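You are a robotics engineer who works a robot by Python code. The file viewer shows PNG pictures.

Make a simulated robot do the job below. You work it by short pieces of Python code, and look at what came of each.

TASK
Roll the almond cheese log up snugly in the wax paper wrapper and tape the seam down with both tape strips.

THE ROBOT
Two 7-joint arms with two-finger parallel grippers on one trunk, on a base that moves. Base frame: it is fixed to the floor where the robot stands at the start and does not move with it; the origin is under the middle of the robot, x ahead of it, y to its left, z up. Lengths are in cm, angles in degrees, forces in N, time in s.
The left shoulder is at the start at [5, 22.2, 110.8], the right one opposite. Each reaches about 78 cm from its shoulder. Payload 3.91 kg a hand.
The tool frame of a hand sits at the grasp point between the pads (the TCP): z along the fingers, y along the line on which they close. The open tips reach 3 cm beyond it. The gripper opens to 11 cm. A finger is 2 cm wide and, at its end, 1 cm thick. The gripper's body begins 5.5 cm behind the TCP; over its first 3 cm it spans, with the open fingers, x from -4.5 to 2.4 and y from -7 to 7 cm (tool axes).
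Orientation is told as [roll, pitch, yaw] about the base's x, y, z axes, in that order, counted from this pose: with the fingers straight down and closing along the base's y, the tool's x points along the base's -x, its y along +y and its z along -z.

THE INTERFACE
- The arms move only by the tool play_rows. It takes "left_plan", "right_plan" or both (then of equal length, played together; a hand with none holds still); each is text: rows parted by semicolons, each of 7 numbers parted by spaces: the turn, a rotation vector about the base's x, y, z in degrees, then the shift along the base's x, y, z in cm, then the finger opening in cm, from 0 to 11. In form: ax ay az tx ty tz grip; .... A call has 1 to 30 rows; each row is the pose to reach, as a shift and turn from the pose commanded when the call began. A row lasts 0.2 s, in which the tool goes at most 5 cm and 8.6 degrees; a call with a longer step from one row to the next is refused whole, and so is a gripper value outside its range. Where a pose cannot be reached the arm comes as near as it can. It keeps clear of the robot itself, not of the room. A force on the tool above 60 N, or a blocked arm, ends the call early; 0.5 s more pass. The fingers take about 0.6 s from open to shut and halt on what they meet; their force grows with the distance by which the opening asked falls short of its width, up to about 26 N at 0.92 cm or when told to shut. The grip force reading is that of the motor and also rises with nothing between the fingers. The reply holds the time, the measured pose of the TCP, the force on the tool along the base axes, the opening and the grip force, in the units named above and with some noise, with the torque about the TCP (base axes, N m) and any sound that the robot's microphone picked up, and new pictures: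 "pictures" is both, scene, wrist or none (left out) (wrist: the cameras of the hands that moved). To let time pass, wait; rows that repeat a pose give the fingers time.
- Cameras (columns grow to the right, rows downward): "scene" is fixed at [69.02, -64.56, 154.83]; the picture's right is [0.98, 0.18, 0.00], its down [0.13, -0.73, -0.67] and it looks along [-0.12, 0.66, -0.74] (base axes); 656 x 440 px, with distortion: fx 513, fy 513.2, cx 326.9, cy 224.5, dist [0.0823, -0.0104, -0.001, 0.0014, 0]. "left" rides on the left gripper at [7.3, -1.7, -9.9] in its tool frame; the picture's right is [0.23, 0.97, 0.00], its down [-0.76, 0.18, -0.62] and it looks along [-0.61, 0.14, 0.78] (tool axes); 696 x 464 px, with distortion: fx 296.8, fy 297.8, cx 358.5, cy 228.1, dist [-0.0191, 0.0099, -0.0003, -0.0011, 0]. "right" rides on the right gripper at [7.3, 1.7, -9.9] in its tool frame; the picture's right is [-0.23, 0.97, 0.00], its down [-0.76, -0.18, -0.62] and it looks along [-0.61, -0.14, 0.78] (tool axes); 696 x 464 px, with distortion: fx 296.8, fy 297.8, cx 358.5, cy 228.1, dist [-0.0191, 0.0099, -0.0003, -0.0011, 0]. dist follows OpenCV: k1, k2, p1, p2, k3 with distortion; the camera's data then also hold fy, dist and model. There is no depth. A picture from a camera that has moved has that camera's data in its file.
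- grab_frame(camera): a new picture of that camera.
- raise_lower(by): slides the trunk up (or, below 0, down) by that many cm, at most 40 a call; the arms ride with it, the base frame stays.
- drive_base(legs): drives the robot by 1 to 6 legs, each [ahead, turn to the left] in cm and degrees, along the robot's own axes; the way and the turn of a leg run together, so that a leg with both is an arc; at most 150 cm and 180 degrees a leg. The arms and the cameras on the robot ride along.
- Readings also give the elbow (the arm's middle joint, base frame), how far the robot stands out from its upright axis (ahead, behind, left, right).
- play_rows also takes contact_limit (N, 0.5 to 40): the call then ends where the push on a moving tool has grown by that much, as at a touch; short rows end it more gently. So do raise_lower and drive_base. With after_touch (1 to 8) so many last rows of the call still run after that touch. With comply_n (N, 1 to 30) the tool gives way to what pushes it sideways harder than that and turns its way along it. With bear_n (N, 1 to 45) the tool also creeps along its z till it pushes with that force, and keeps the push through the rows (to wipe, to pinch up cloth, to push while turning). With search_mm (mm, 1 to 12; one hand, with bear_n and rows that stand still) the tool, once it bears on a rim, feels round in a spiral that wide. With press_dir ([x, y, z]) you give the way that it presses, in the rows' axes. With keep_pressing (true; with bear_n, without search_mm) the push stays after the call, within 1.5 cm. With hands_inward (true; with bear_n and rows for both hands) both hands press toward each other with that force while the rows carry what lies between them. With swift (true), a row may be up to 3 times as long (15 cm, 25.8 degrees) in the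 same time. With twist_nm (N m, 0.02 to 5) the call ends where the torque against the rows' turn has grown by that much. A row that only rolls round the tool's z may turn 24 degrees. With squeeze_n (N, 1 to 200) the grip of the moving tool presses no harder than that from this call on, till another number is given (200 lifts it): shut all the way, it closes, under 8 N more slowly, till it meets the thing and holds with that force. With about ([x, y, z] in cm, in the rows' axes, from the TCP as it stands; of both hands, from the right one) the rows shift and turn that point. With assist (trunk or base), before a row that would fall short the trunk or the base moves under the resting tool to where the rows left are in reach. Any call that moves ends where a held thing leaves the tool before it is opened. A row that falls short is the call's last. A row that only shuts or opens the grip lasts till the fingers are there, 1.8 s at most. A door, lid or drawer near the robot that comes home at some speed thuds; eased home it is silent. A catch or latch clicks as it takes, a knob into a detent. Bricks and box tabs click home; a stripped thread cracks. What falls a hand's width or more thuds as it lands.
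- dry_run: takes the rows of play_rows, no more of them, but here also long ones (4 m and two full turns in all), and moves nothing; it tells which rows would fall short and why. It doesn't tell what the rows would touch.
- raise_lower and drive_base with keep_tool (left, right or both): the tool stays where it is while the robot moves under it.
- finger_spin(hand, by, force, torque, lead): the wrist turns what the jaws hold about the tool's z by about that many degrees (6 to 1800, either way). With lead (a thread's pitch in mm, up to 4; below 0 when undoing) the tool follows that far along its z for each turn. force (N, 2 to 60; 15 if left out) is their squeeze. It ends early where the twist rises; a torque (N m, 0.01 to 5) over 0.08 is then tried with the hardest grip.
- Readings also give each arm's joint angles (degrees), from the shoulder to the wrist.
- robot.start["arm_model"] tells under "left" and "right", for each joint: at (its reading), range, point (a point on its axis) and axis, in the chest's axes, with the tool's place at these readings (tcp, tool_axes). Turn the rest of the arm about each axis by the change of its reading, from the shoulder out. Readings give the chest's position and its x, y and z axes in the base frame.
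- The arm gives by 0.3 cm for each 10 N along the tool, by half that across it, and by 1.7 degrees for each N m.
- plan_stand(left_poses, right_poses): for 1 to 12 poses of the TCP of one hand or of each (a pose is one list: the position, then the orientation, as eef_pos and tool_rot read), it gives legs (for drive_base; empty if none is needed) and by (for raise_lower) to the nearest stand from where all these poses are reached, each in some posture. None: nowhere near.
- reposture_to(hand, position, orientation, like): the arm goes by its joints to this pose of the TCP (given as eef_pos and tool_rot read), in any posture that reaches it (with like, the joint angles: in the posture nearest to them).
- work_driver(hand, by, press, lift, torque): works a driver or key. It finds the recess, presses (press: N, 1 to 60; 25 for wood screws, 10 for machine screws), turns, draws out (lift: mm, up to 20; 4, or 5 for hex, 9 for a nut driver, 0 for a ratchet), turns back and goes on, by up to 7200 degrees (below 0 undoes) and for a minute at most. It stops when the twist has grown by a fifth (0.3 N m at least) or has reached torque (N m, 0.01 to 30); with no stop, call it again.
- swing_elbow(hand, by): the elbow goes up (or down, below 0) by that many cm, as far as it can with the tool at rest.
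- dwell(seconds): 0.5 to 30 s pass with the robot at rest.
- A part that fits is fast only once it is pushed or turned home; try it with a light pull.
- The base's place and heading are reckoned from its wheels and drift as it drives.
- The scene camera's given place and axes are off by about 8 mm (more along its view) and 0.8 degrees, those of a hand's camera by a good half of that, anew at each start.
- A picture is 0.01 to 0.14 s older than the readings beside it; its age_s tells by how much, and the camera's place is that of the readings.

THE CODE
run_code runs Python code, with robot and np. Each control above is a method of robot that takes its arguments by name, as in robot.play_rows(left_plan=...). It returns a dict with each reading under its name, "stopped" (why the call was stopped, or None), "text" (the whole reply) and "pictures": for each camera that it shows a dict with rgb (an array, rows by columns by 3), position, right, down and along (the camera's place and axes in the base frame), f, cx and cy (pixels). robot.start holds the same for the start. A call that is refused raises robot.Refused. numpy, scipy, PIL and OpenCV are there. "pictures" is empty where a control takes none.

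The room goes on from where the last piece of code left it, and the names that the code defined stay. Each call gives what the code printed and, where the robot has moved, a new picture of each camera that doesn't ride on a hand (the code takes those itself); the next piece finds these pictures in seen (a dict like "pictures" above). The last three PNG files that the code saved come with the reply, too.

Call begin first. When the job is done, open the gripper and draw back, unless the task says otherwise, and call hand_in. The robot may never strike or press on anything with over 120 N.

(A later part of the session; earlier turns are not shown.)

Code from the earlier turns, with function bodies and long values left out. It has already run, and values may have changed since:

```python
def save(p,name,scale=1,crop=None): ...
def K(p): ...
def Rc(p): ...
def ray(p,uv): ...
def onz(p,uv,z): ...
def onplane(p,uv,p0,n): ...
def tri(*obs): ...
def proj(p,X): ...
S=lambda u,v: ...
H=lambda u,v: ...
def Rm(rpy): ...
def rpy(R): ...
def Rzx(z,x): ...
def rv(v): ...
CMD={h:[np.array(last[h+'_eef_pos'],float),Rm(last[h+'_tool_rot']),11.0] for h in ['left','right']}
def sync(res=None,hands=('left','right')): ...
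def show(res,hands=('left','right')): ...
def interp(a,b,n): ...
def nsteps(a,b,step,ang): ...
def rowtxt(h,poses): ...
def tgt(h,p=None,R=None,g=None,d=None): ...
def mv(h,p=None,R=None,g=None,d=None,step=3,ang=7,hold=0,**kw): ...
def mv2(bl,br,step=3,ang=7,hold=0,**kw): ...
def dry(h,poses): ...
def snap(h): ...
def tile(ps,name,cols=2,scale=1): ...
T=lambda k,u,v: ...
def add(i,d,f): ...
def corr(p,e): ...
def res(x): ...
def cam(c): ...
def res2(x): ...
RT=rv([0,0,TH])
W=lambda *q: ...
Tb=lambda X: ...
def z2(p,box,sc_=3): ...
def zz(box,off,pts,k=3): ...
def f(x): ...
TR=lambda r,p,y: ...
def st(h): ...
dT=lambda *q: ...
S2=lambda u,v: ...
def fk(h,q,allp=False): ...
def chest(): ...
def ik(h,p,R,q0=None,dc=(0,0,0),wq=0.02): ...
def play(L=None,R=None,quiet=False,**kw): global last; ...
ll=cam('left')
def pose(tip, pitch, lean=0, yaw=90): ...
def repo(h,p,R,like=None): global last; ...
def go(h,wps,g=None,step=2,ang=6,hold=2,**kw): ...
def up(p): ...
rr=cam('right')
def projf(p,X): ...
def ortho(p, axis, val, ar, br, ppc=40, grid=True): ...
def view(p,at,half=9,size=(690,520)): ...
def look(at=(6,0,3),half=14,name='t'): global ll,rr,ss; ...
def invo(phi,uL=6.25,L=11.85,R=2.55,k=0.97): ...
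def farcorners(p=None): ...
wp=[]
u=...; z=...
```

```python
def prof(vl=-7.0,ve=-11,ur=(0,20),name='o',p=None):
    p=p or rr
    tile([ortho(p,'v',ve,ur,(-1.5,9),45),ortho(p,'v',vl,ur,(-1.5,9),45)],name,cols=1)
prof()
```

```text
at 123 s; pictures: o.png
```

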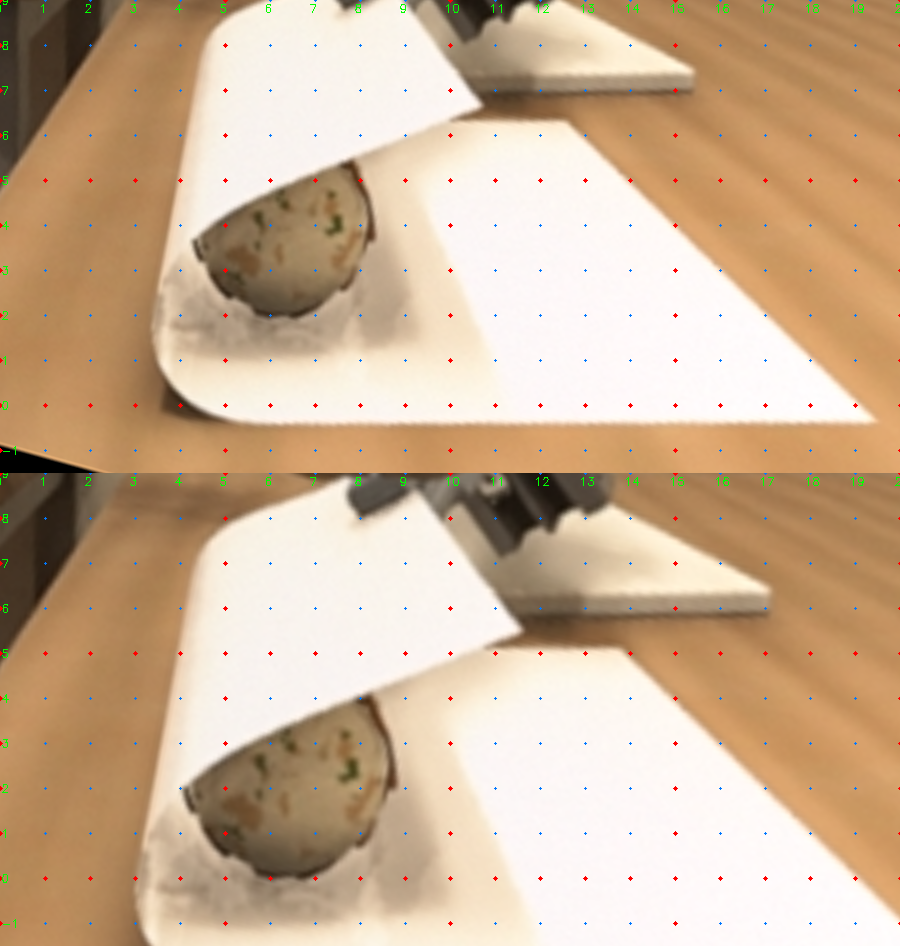

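```python
go('left',[pose((10.3,1.6,6.2),55,61,90),pose((10.9,1.6,5.9),55,61,90)],step=0.12)
go('right',[pose((6.8,-15,8.5),0,-55,-270)],step=1.5)
farcorners()
look(at=(7,-3,4),half=11);prof()
```

```text
left tcp [12.09  4.14  6.84] tip [10.88  1.53  6.01] rpy [ 71.3  29.9 145.7] F [0.81 0.13 1.1 ] gap 0.17 gf 13.0 q [40.3, 18.0, -52.4, 56.5, -62.6, 83.1, -43.0]
right tcp [  6.78 -17.56  10.2 ] tip [  6.78 -15.1    8.48] rpy [  0.  -55.   90.1] F [-0.47  0.34 -0.6 ] gap 0.0 gf 0.0 q [8.3, 50.4, -19.8, 101.3, -76.9, 73.1, 102.6]
far edge u0 18.94 yaw 0.75 res 0.02
at 128 s; pictures: scene, t.png, o.png
```

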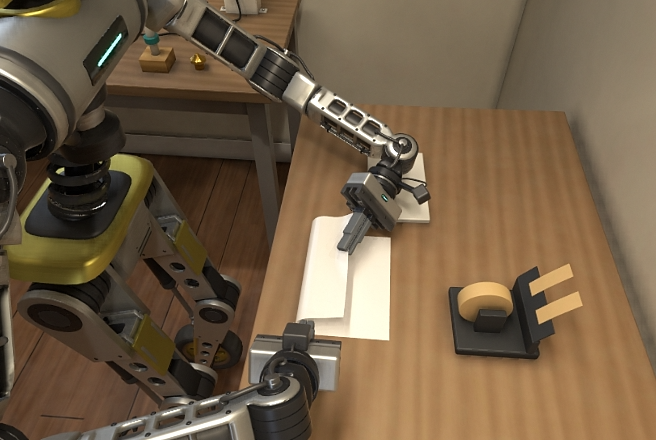

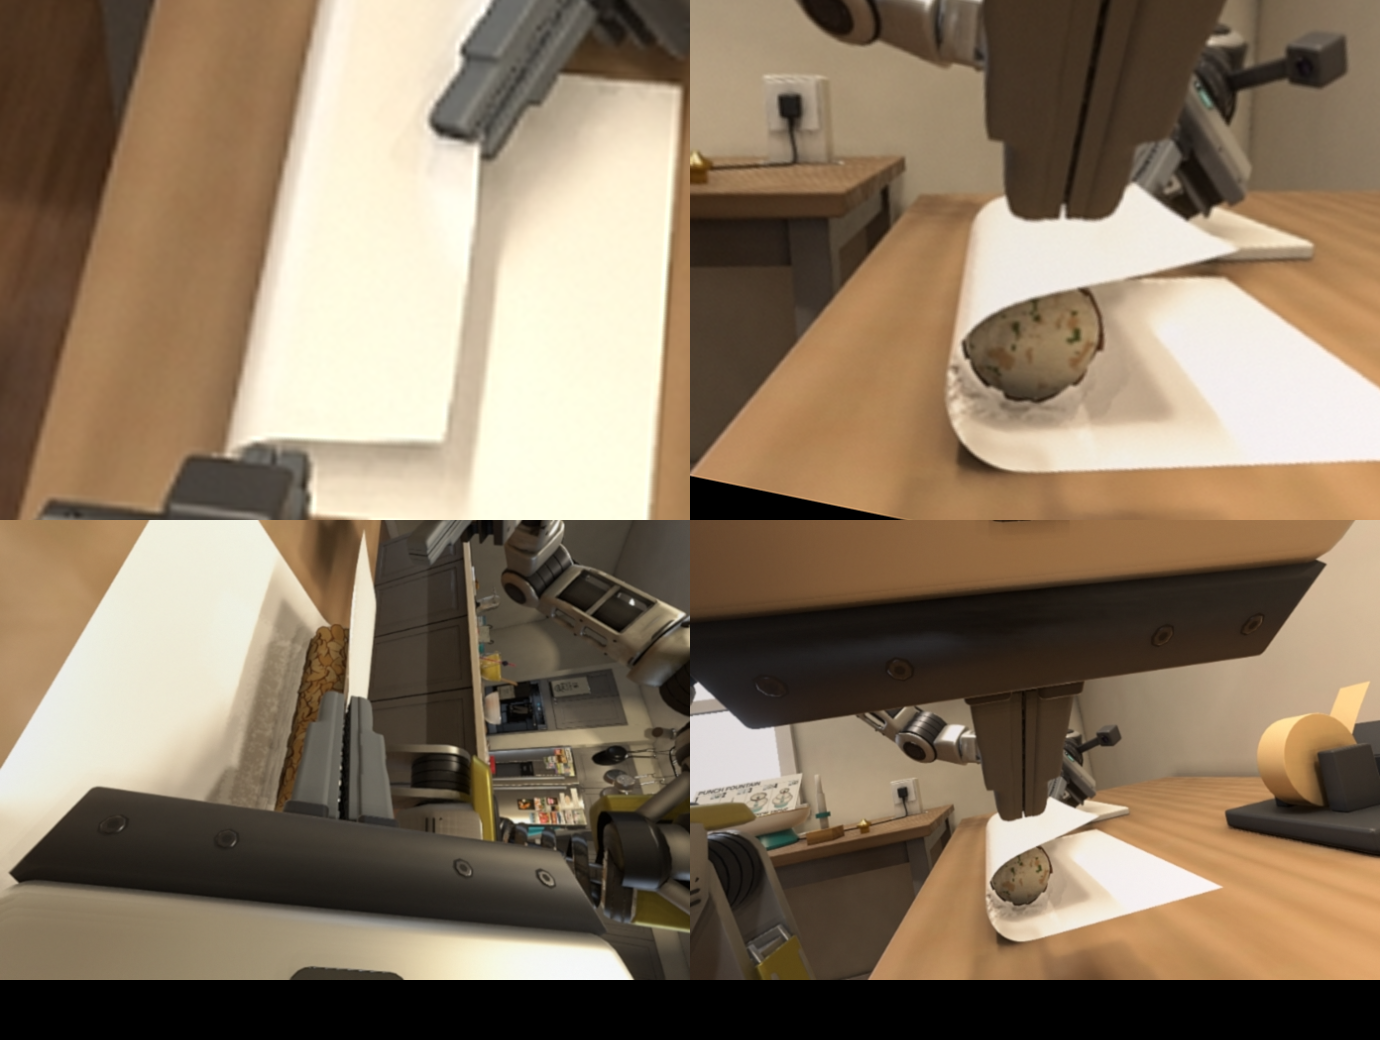

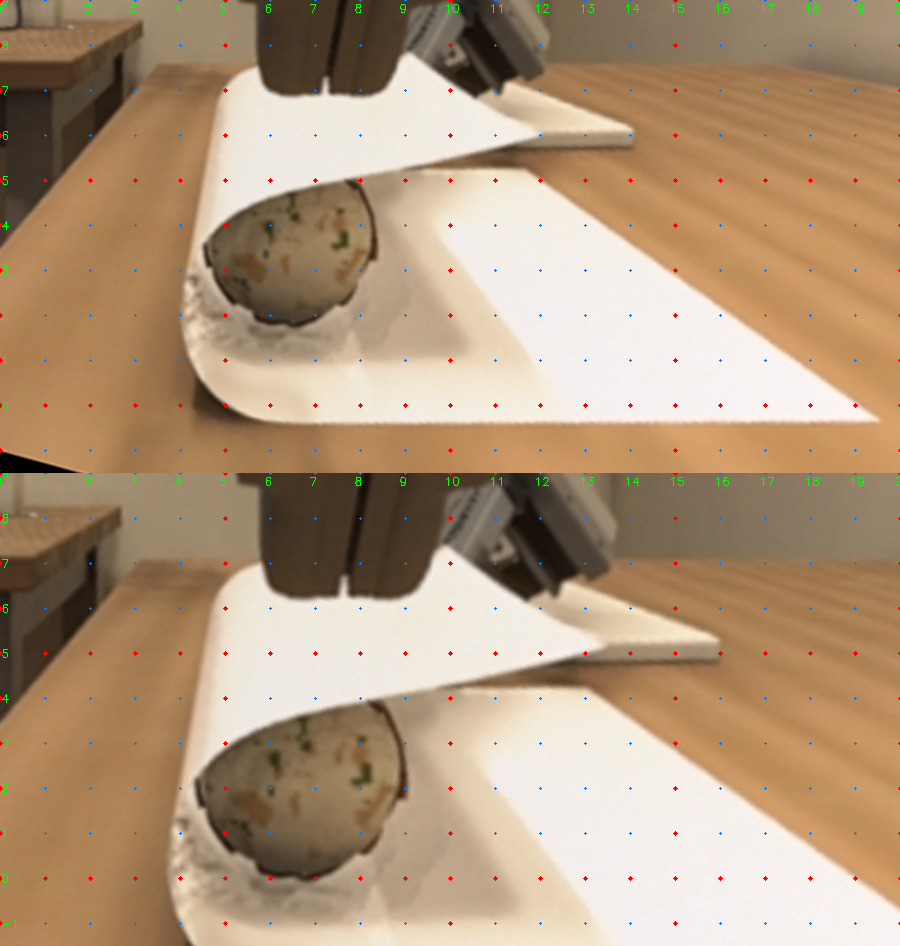

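```python
go('right',[pose((6.65,-9,8.5),0,-55,-270),pose((6.65,-4.6,7.0),0,-55,-270)],step=1.0)
mv('right',d=[0,0,-1.6],step=0.06,contact_limit=2.5)
r1=robot.dwell(seconds=1);last=r1;st('right')
look(at=(7,-3,4),half=11);prof()
```

```text
right tcp [ 6.54 -7.05  8.73] tip [ 6.54 -4.59  7.01] rpy [  0.  -55.   90.1] F [-0.11 -0.09  0.3 ] gap 0.0 gf 0.1 q [13.6, 39.7, -31.6, 105.6, -91.0, 65.8, 115.0]
STOPPED stopped in row 24 (right hand): the force on the tool changed by as much as was asked; the commanded pose now 
right tcp [ 6.72 -7.09  7.57] tip [ 6.73 -4.63  5.85] rpy [ -0.1 -55.   89.8] F [-0.08  0.21  1.2 ] gap 0.0 gf 0.0 q [13.2, 39.0, -32.1, 103.6, -91.0, 65.3, 112.9]
right tcp [ 6.73 -7.09  7.58] tip [ 6.72 -4.63  5.86] rpy [  0.1 -55.   90.1] F [ 0.11  0.09 -0.1 ] gap 0.0 gf 0.0 q [13.2, 39.0, -32.1, 103.6, -91.0, 65.2, 112.9]
at 137 s; pictures: scene, t.png, o.png
```

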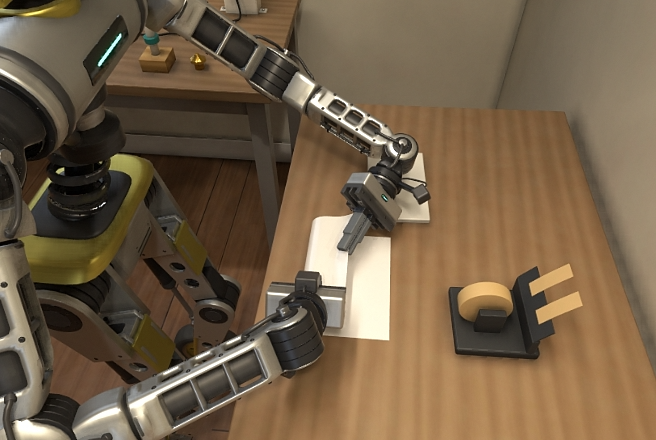

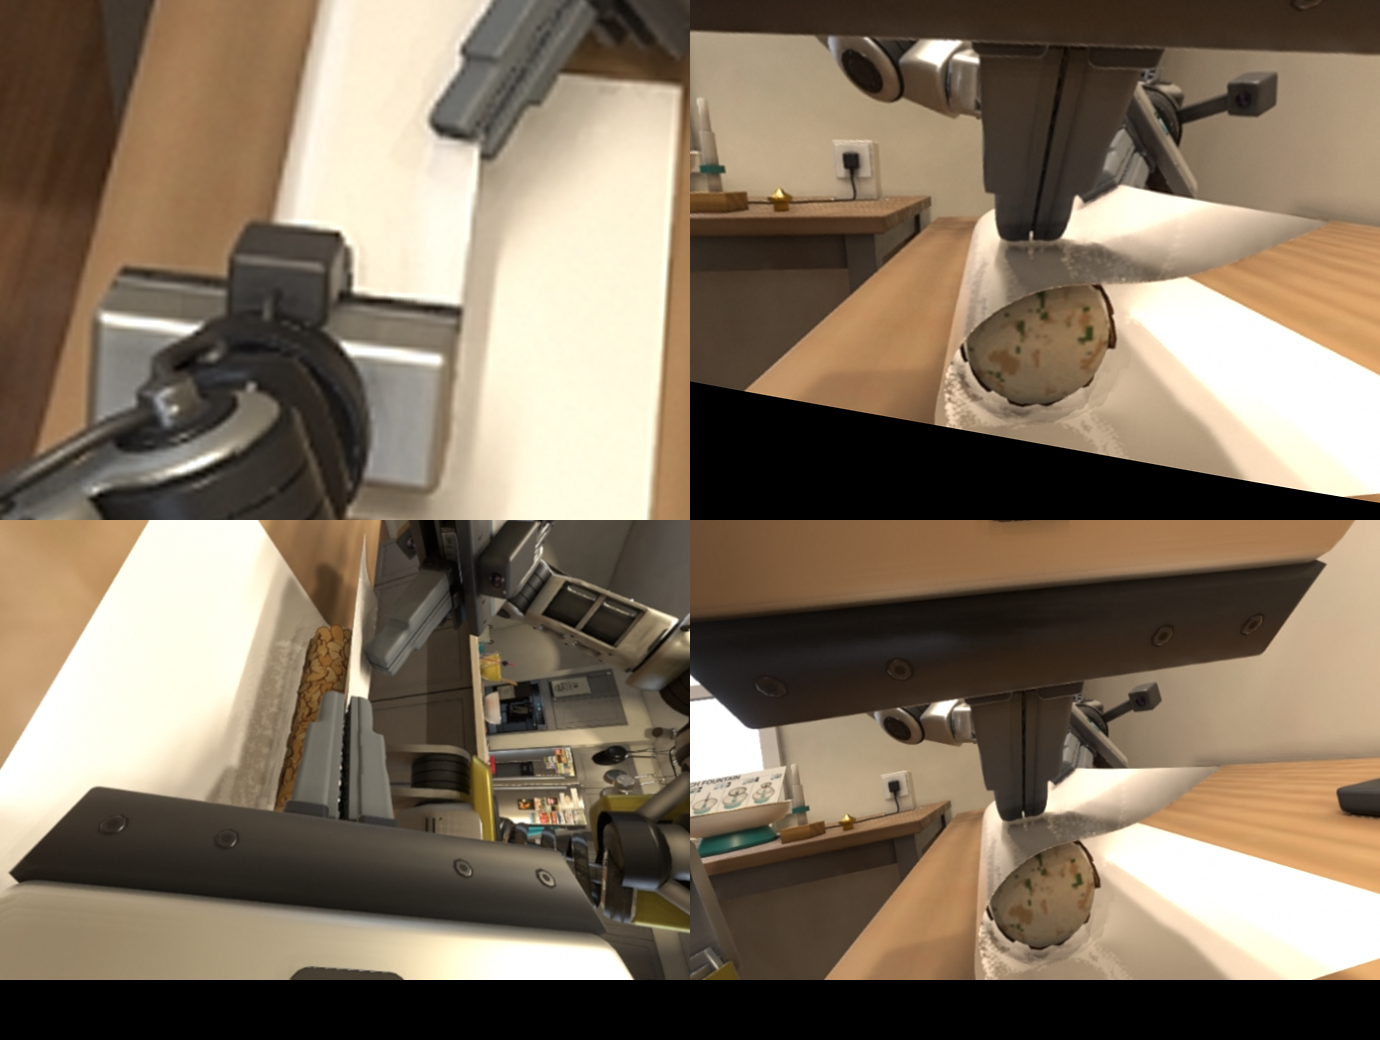

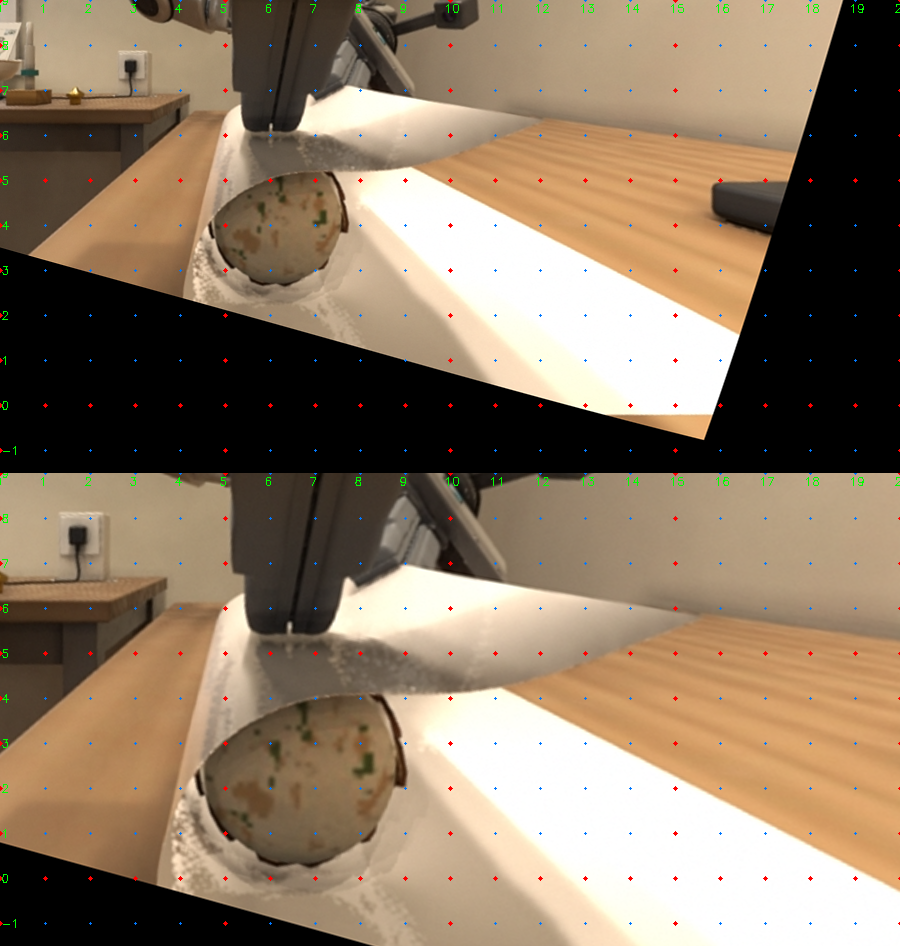

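```python
def F(h,t=0.8):
    global last
    last=robot.dwell(seconds=t);return RT.T@np.array(last[h+'_wrist_force'])
def press(h,f=2.0,dz=0.04,n=8):
    for i in range(n):
        ff=F(h)
        if ff[2]>=f:break
        mv(h,d=[0,0,-dz],hold=1,quiet=True)
    print('press',h,i,ff);st(h)
press('right',2.0)
go('left',[(CMD['left'][0],CMD['left'][1],1.6)],hold=3)
go('left',[pose((13.5,3,7),55,61,90),pose((14,6,11),40,55,90)],step=0.6)
print(F('right'));farcorners()
look(at=(7,-3,4),half=11);prof()
```

```text
press right 1 [-0.22 -0.18  3.2 ]
right tcp [ 6.72 -7.09  7.56] tip [ 6.71 -4.62  5.85] rpy [ -0.  -55.2  90.1] F [-0.22 -0.18  3.2 ] gap 0.0 gf 0.3 q [13.2, 39.0, -32.1, 103.5, -90.9, 65.2, 112.7]
left tcp [12.08  4.19  6.84] tip [10.87  1.57  6.01] rpy [ 71.3  30.  145.6] F [ 0.16 -0.52 -0.3 ] gap 1.54 gf 0.1 q [40.3, 18.0, -52.4, 56.4, -62.6, 83.1, -43.1]
left tcp [15.13  8.42 12.55] tip [14.02  5.97 11.22] rpy [ 55.5  38.5 132.3] F [-0.21 -0.08 -0.4 ] gap 1.54 gf 0.0 q [47.3, 25.3, -52.0, 65.7, -66.8, 85.2, -44.7]
[0.32 0.17 2.7 ]
far edge u0 18.94 yaw 0.74 res 0.02
at 145 s; pictures: scene, t.png, o.png
```

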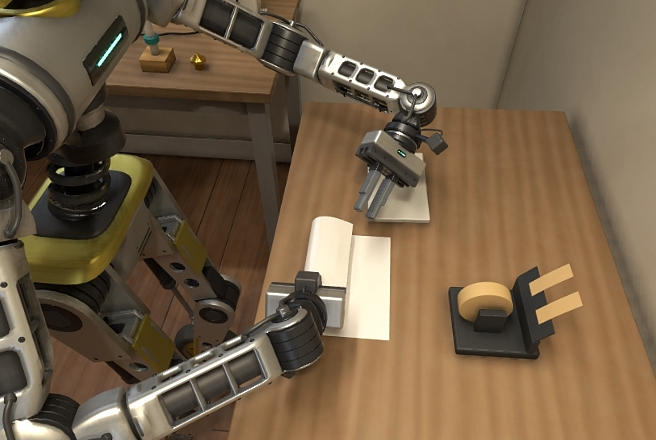

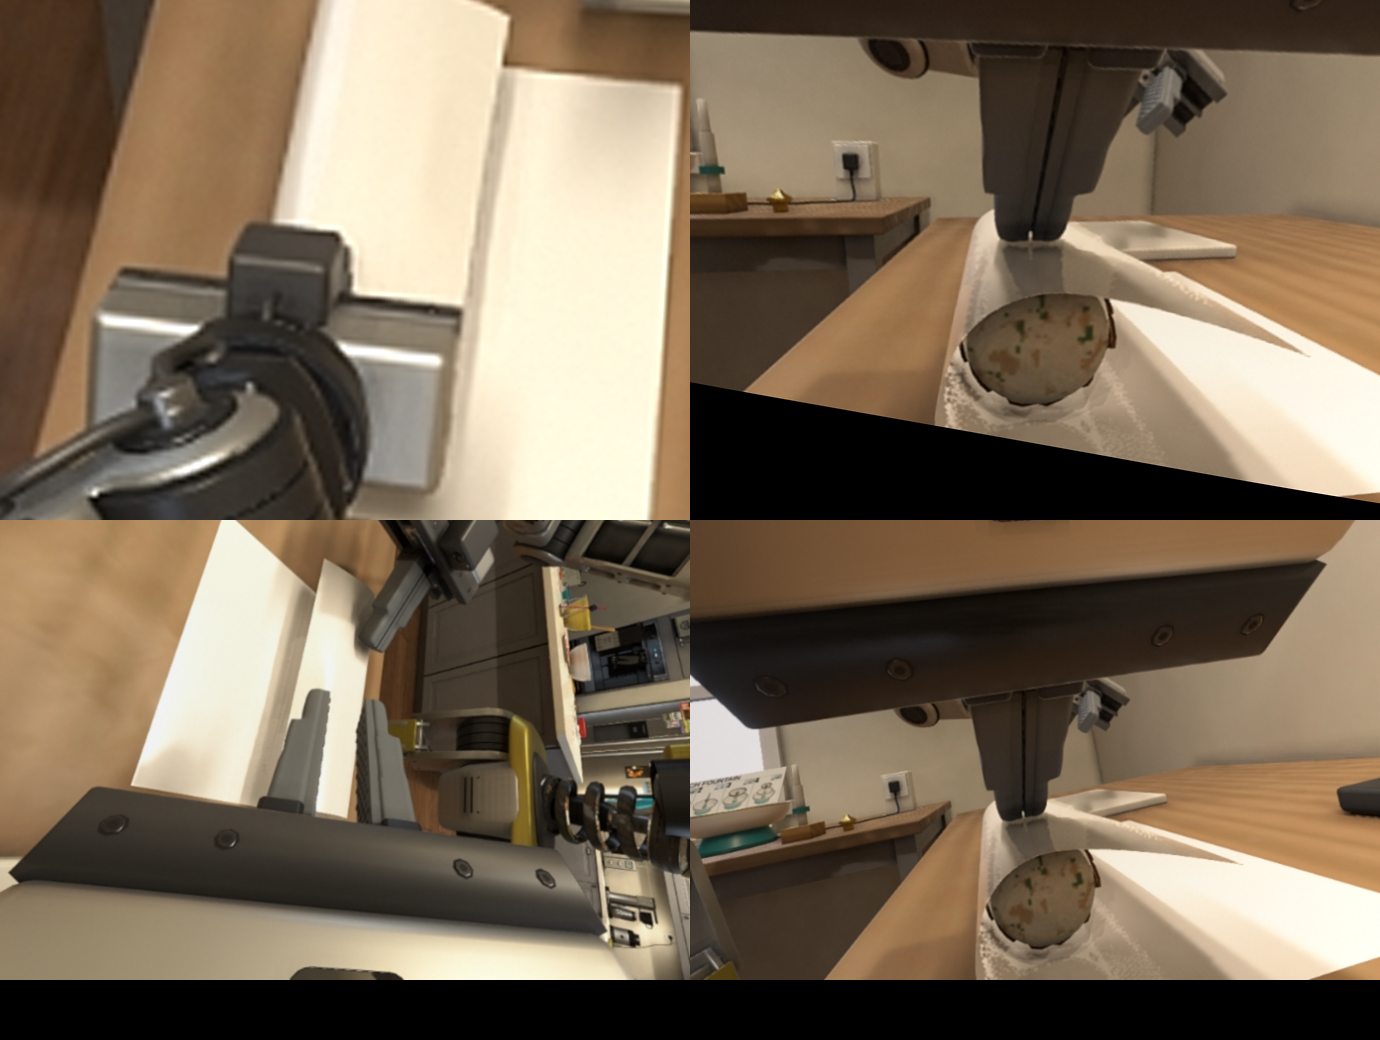

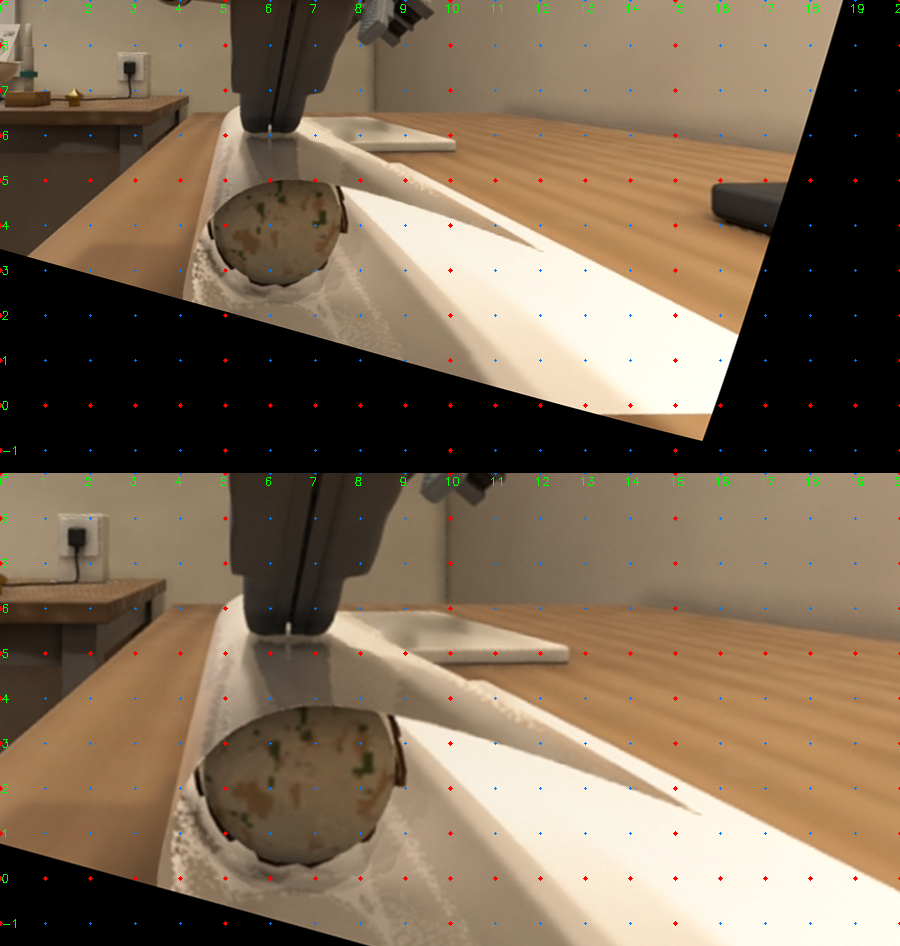

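```python
mv('right',d=dT(1.1,0,0),step=0.1,hold=1);print(F('right'))
def gp(u,z,pitch,v=1.0,depth=0.6,off=0,yaw=90,back=0):
    # hand round a log whose axis is at (u,z); off shifts the hand toward the far finger; back draws it up along the fingers
    a=np.radians(pitch);d=np.array([-np.sin(a),0,-np.cos(a)]);n=np.array([np.cos(a),0,-np.sin(a)])
    return pose(np.array([u,v,z])+d*(depth-back)+n*off,pitch,0,yaw)
wp=[pose((10,8,14),10,30,90),gp(7.2,2.5,-26,v=5,back=10),gp(7.2,2.5,-26,v=1,back=6)]
r=dry('left',[[*w,6] for w in wp+[gp(7.2,2.5,-26),gp(7.2,5,-26),gp(8,5,45),gp(9,2.5,31)]])
go('left',wp,g=6)
look(at=(7,-3,4),half=11);prof()
```

```text
right tcp [ 7.71 -7.04  7.66] tip [ 7.71 -4.58  5.94] rpy [  0.  -55.1  89.9] F [0.89 1.03 3.5 ] gap 0.0 gf 0.3 q [15.1, 38.0, -32.4, 101.2, -90.5, 66.1, 112.2]
[0.21 1.29 3.6 ]
every row is in reach
left tcp [ 3.48  0.84 10.24] tip [4.79 0.87 7.54] rpy [-25.9  -0.5  90.3] F [0.45 0.56 1.2 ] gap 5.97 gf 0.0 q [65.4, 11.4, -98.9, 115.6, -142.4, 96.5, 15.9]
at 152 s; pictures: scene, t.png, o.png
```

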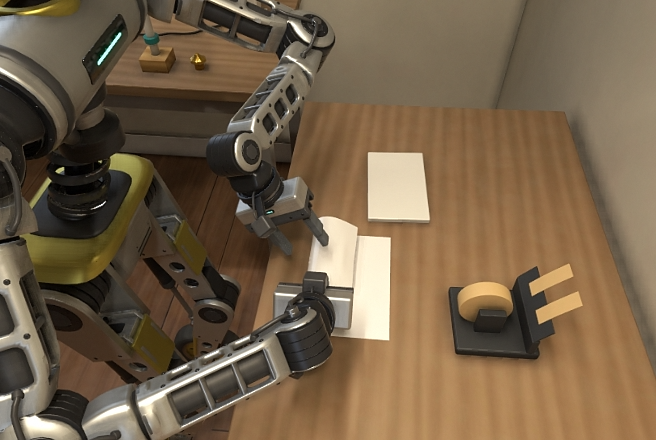

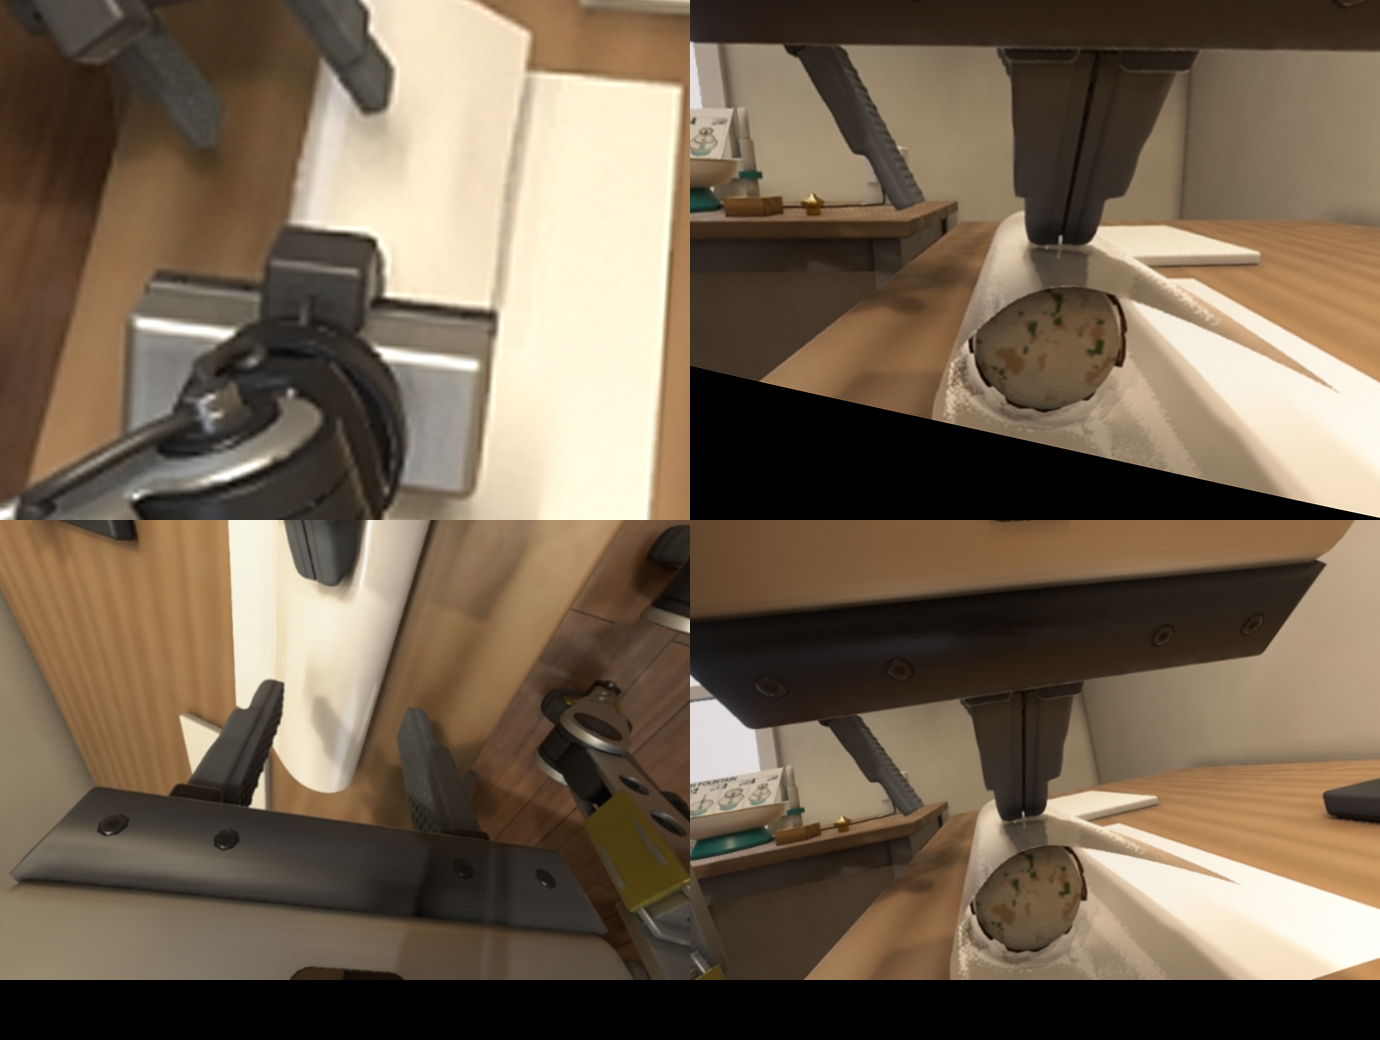

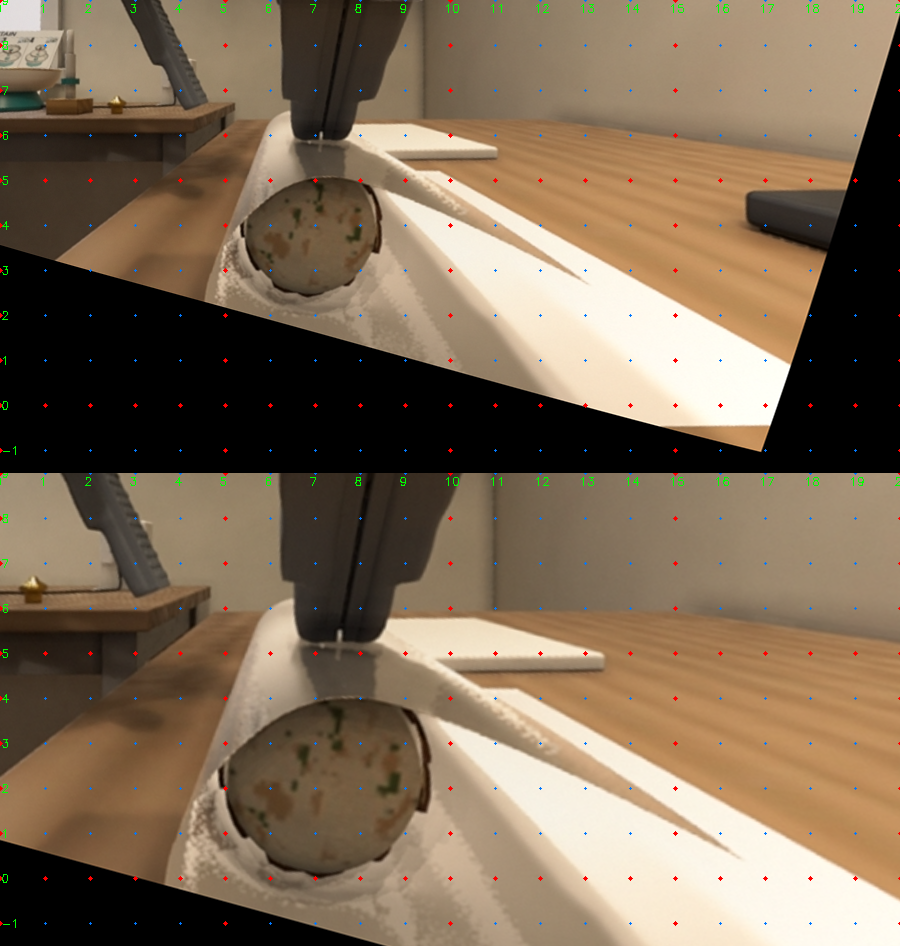

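```python
go('left',[gp(7.2,2.5,-26,v=1,back=3.5)],g=6,step=0.5)
go('left',[gp(7.2,2.5,-26,v=1,back=0.15)],step=0.15,contact_limit=3,hold=0)
print(F('left'),F('right'))
look(at=(7,-3,4),half=11);prof()
```

```text
left tcp [4.56 1.02 7.88] tip [5.88 1.04 5.18] rpy [-26.   -0.3  90.2] F [-0.8   0.07 -0.1 ] gap 5.97 gf 0.0 q [64.0, 11.7, -100.7, 111.8, -144.6, 92.5, 14.6]
left tcp [5.88 0.98 4.9 ] tip [7.19 1.   2.2 ] rpy [-25.9  -0.3  90.2] F [ 0.1  -0.01  0.2 ] gap 5.97 gf 0.1 q [62.2, 11.6, -102.6, 105.9, -147.0, 87.1, 12.9]
[ 0.7  -0.06  0.4 ] [-0.54  0.75  3.8 ]
at 160 s; pictures: scene, t.png, o.png
```

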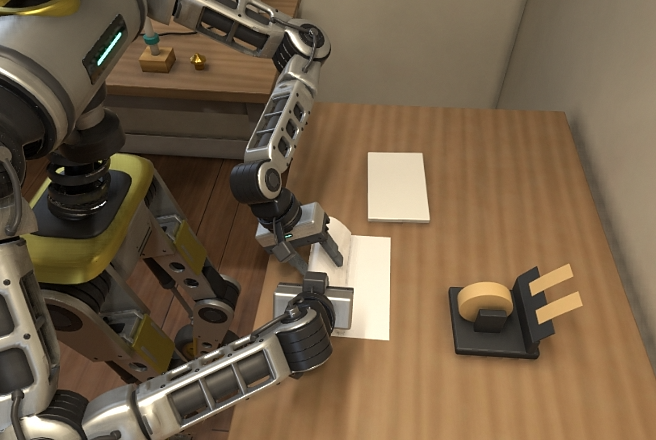

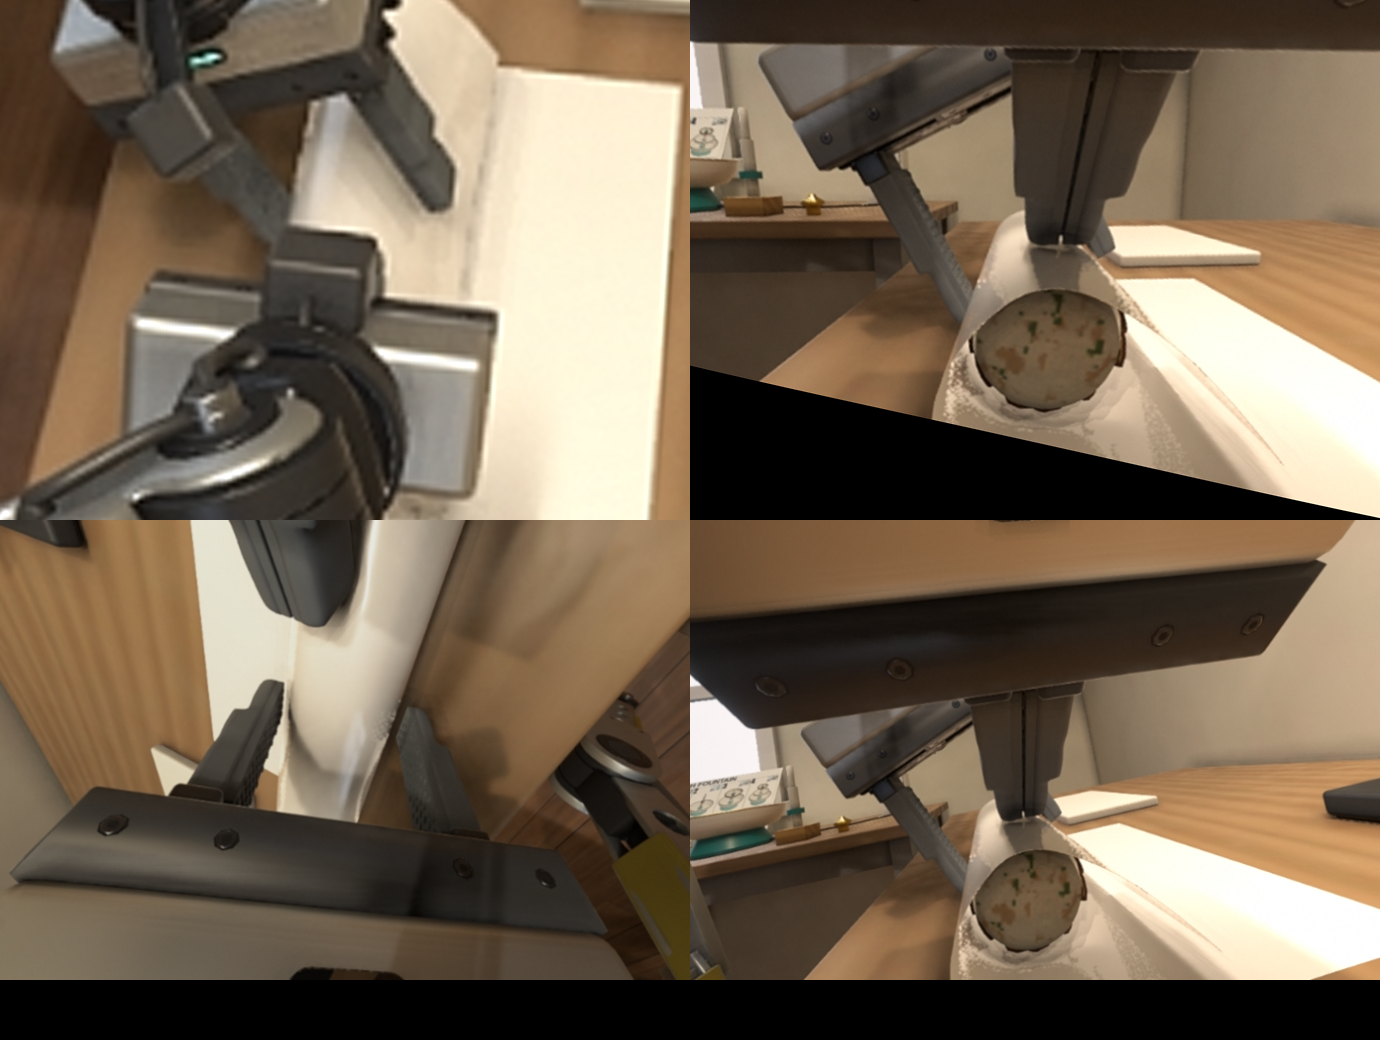

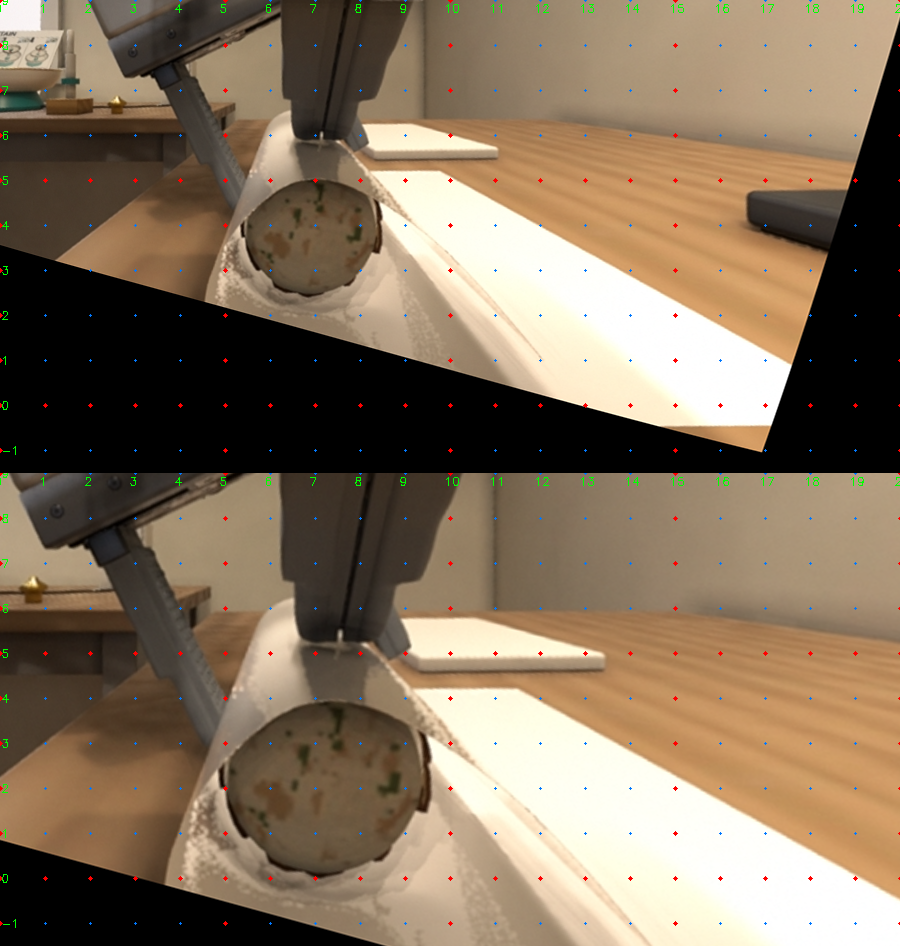

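```python
mv('left',g=5.6,hold=2,quiet=True,squeeze_n=10)
go('left',[gp(7.25,2.5,-26,v=1,depth=0.8)],step=0.08,contact_limit=3,hold=0)
mv('left',g=0,hold=2,squeeze_n=10)
print(F('left'),F('right'))
look(at=(7,-3,4),half=11);prof()
```

```text
left tcp [6.18 0.96 4.75] tip [7.49 0.98 2.05] rpy [-25.8  -0.3  90.2] F [ 0.61  0.05 -0.4 ] gap 5.58 gf 0.0 q [62.1, 11.6, -102.7, 105.2, -147.1, 86.5, 12.6]
left tcp [6.17 0.96 4.76] tip [7.49 0.98 2.06] rpy [-26.   -0.3  90.1] F [-0.28  0.22 -0.1 ] gap 5.07 gf 10.1 q [62.1, 11.6, -102.7, 105.3, -147.2, 86.5, 12.6]
[ 0.38 -0.23 -0.6 ] [0.12 0.19 4.  ]
at 165 s; pictures: scene, t.png, o.png
```

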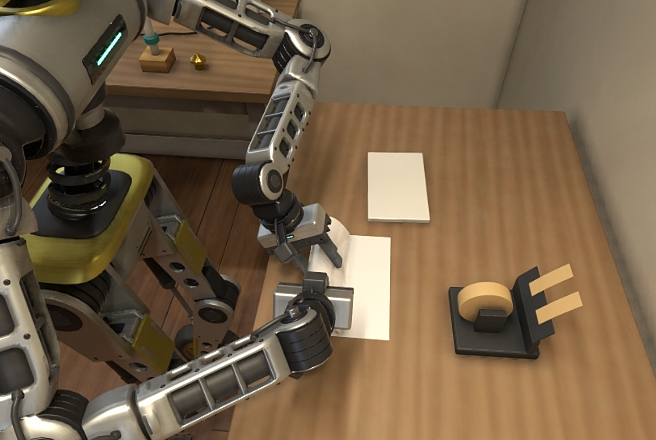

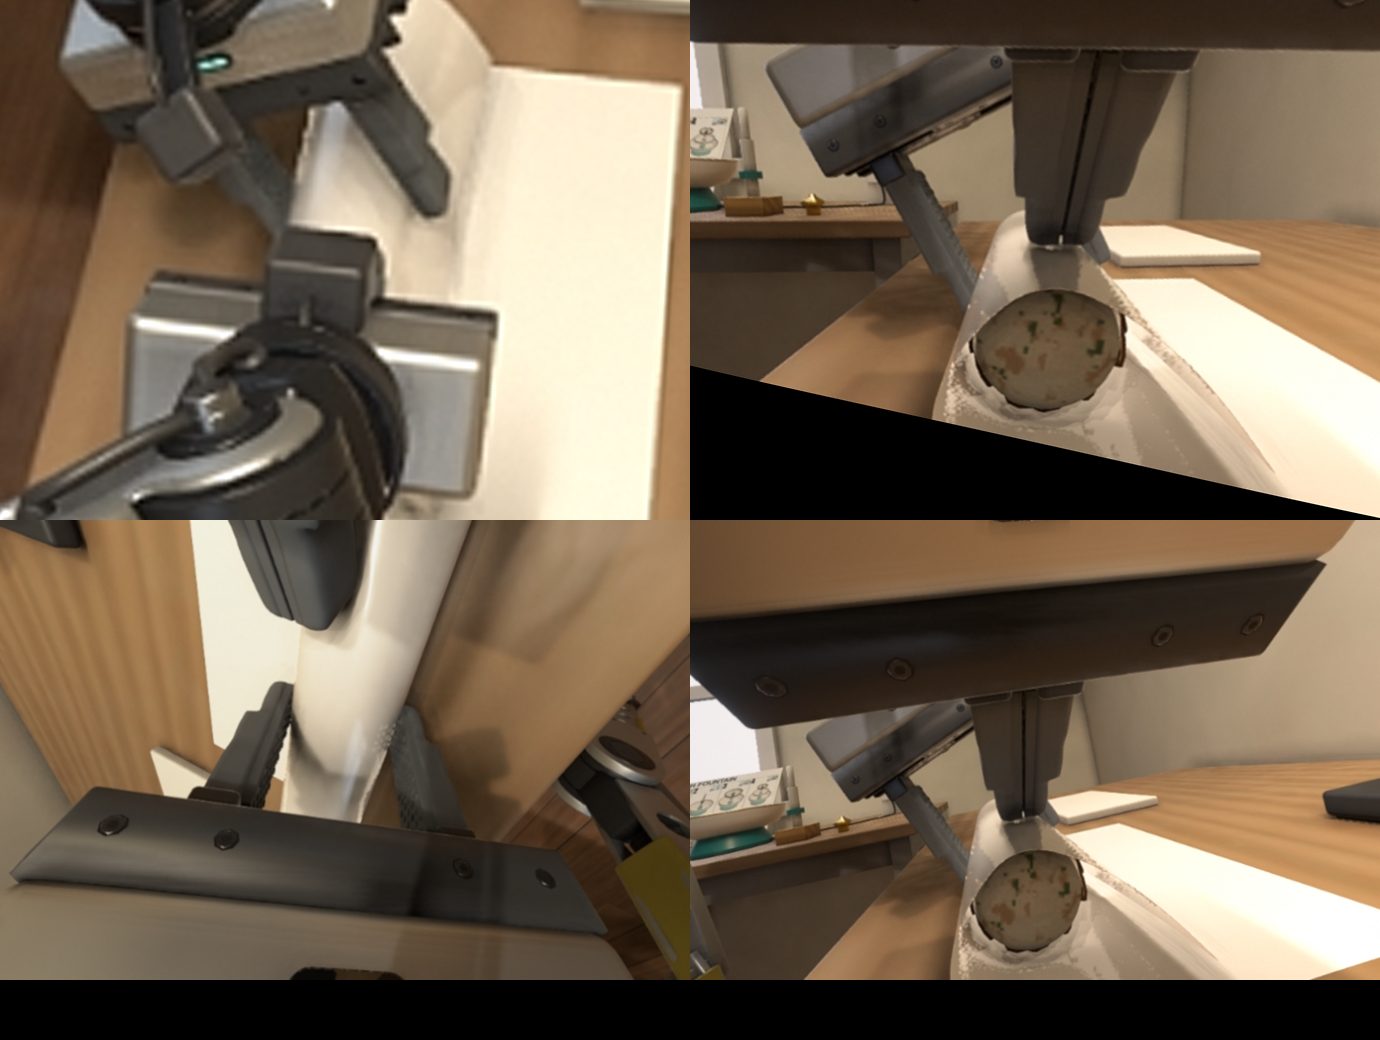

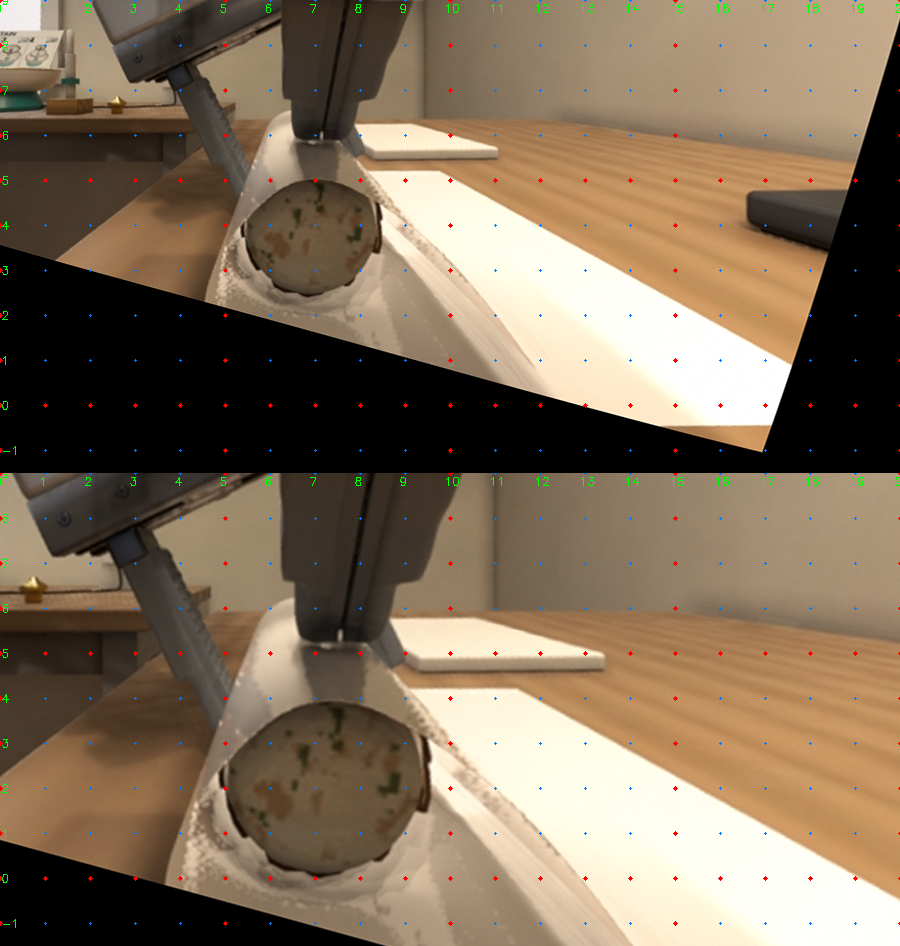

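```python
mv('right',d=[0,0,1.5],step=0.5,quiet=True)
go('right',[pose((8.5,-15,8),0,-58,-270),(*pose((8.8,-16,6.3),0,-62,-270),11)],step=1.5)
DEP=0.8
go('left',[gp(7.25,5.2,-26,depth=DEP)],step=0.3)
print(F('left'))
look(at=(8,-3,4),half=11);prof()
```

```text
right tcp [  8.68 -18.53   7.62] tip [  8.66 -15.87   6.23] rpy [ -0.1 -62.3  90.5] F [-0.08  0.21 -0.5 ] gap 10.99 gf 0.1 q [11.3, 45.7, -21.5, 87.2, -70.2, 76.2, 90.1]
left tcp [6.2  1.   7.17] tip [7.51 1.02 4.47] rpy [-25.9  -0.3  90.2] F [-0.05  0.61 -3.1 ] gap 5.07 gf 10.4 q [64.4, 12.0, -100.5, 108.4, -144.3, 89.5, 12.3]
[ 0.67  0.85 -2.9 ]
at 171 s; pictures: scene, t.png, o.png
```

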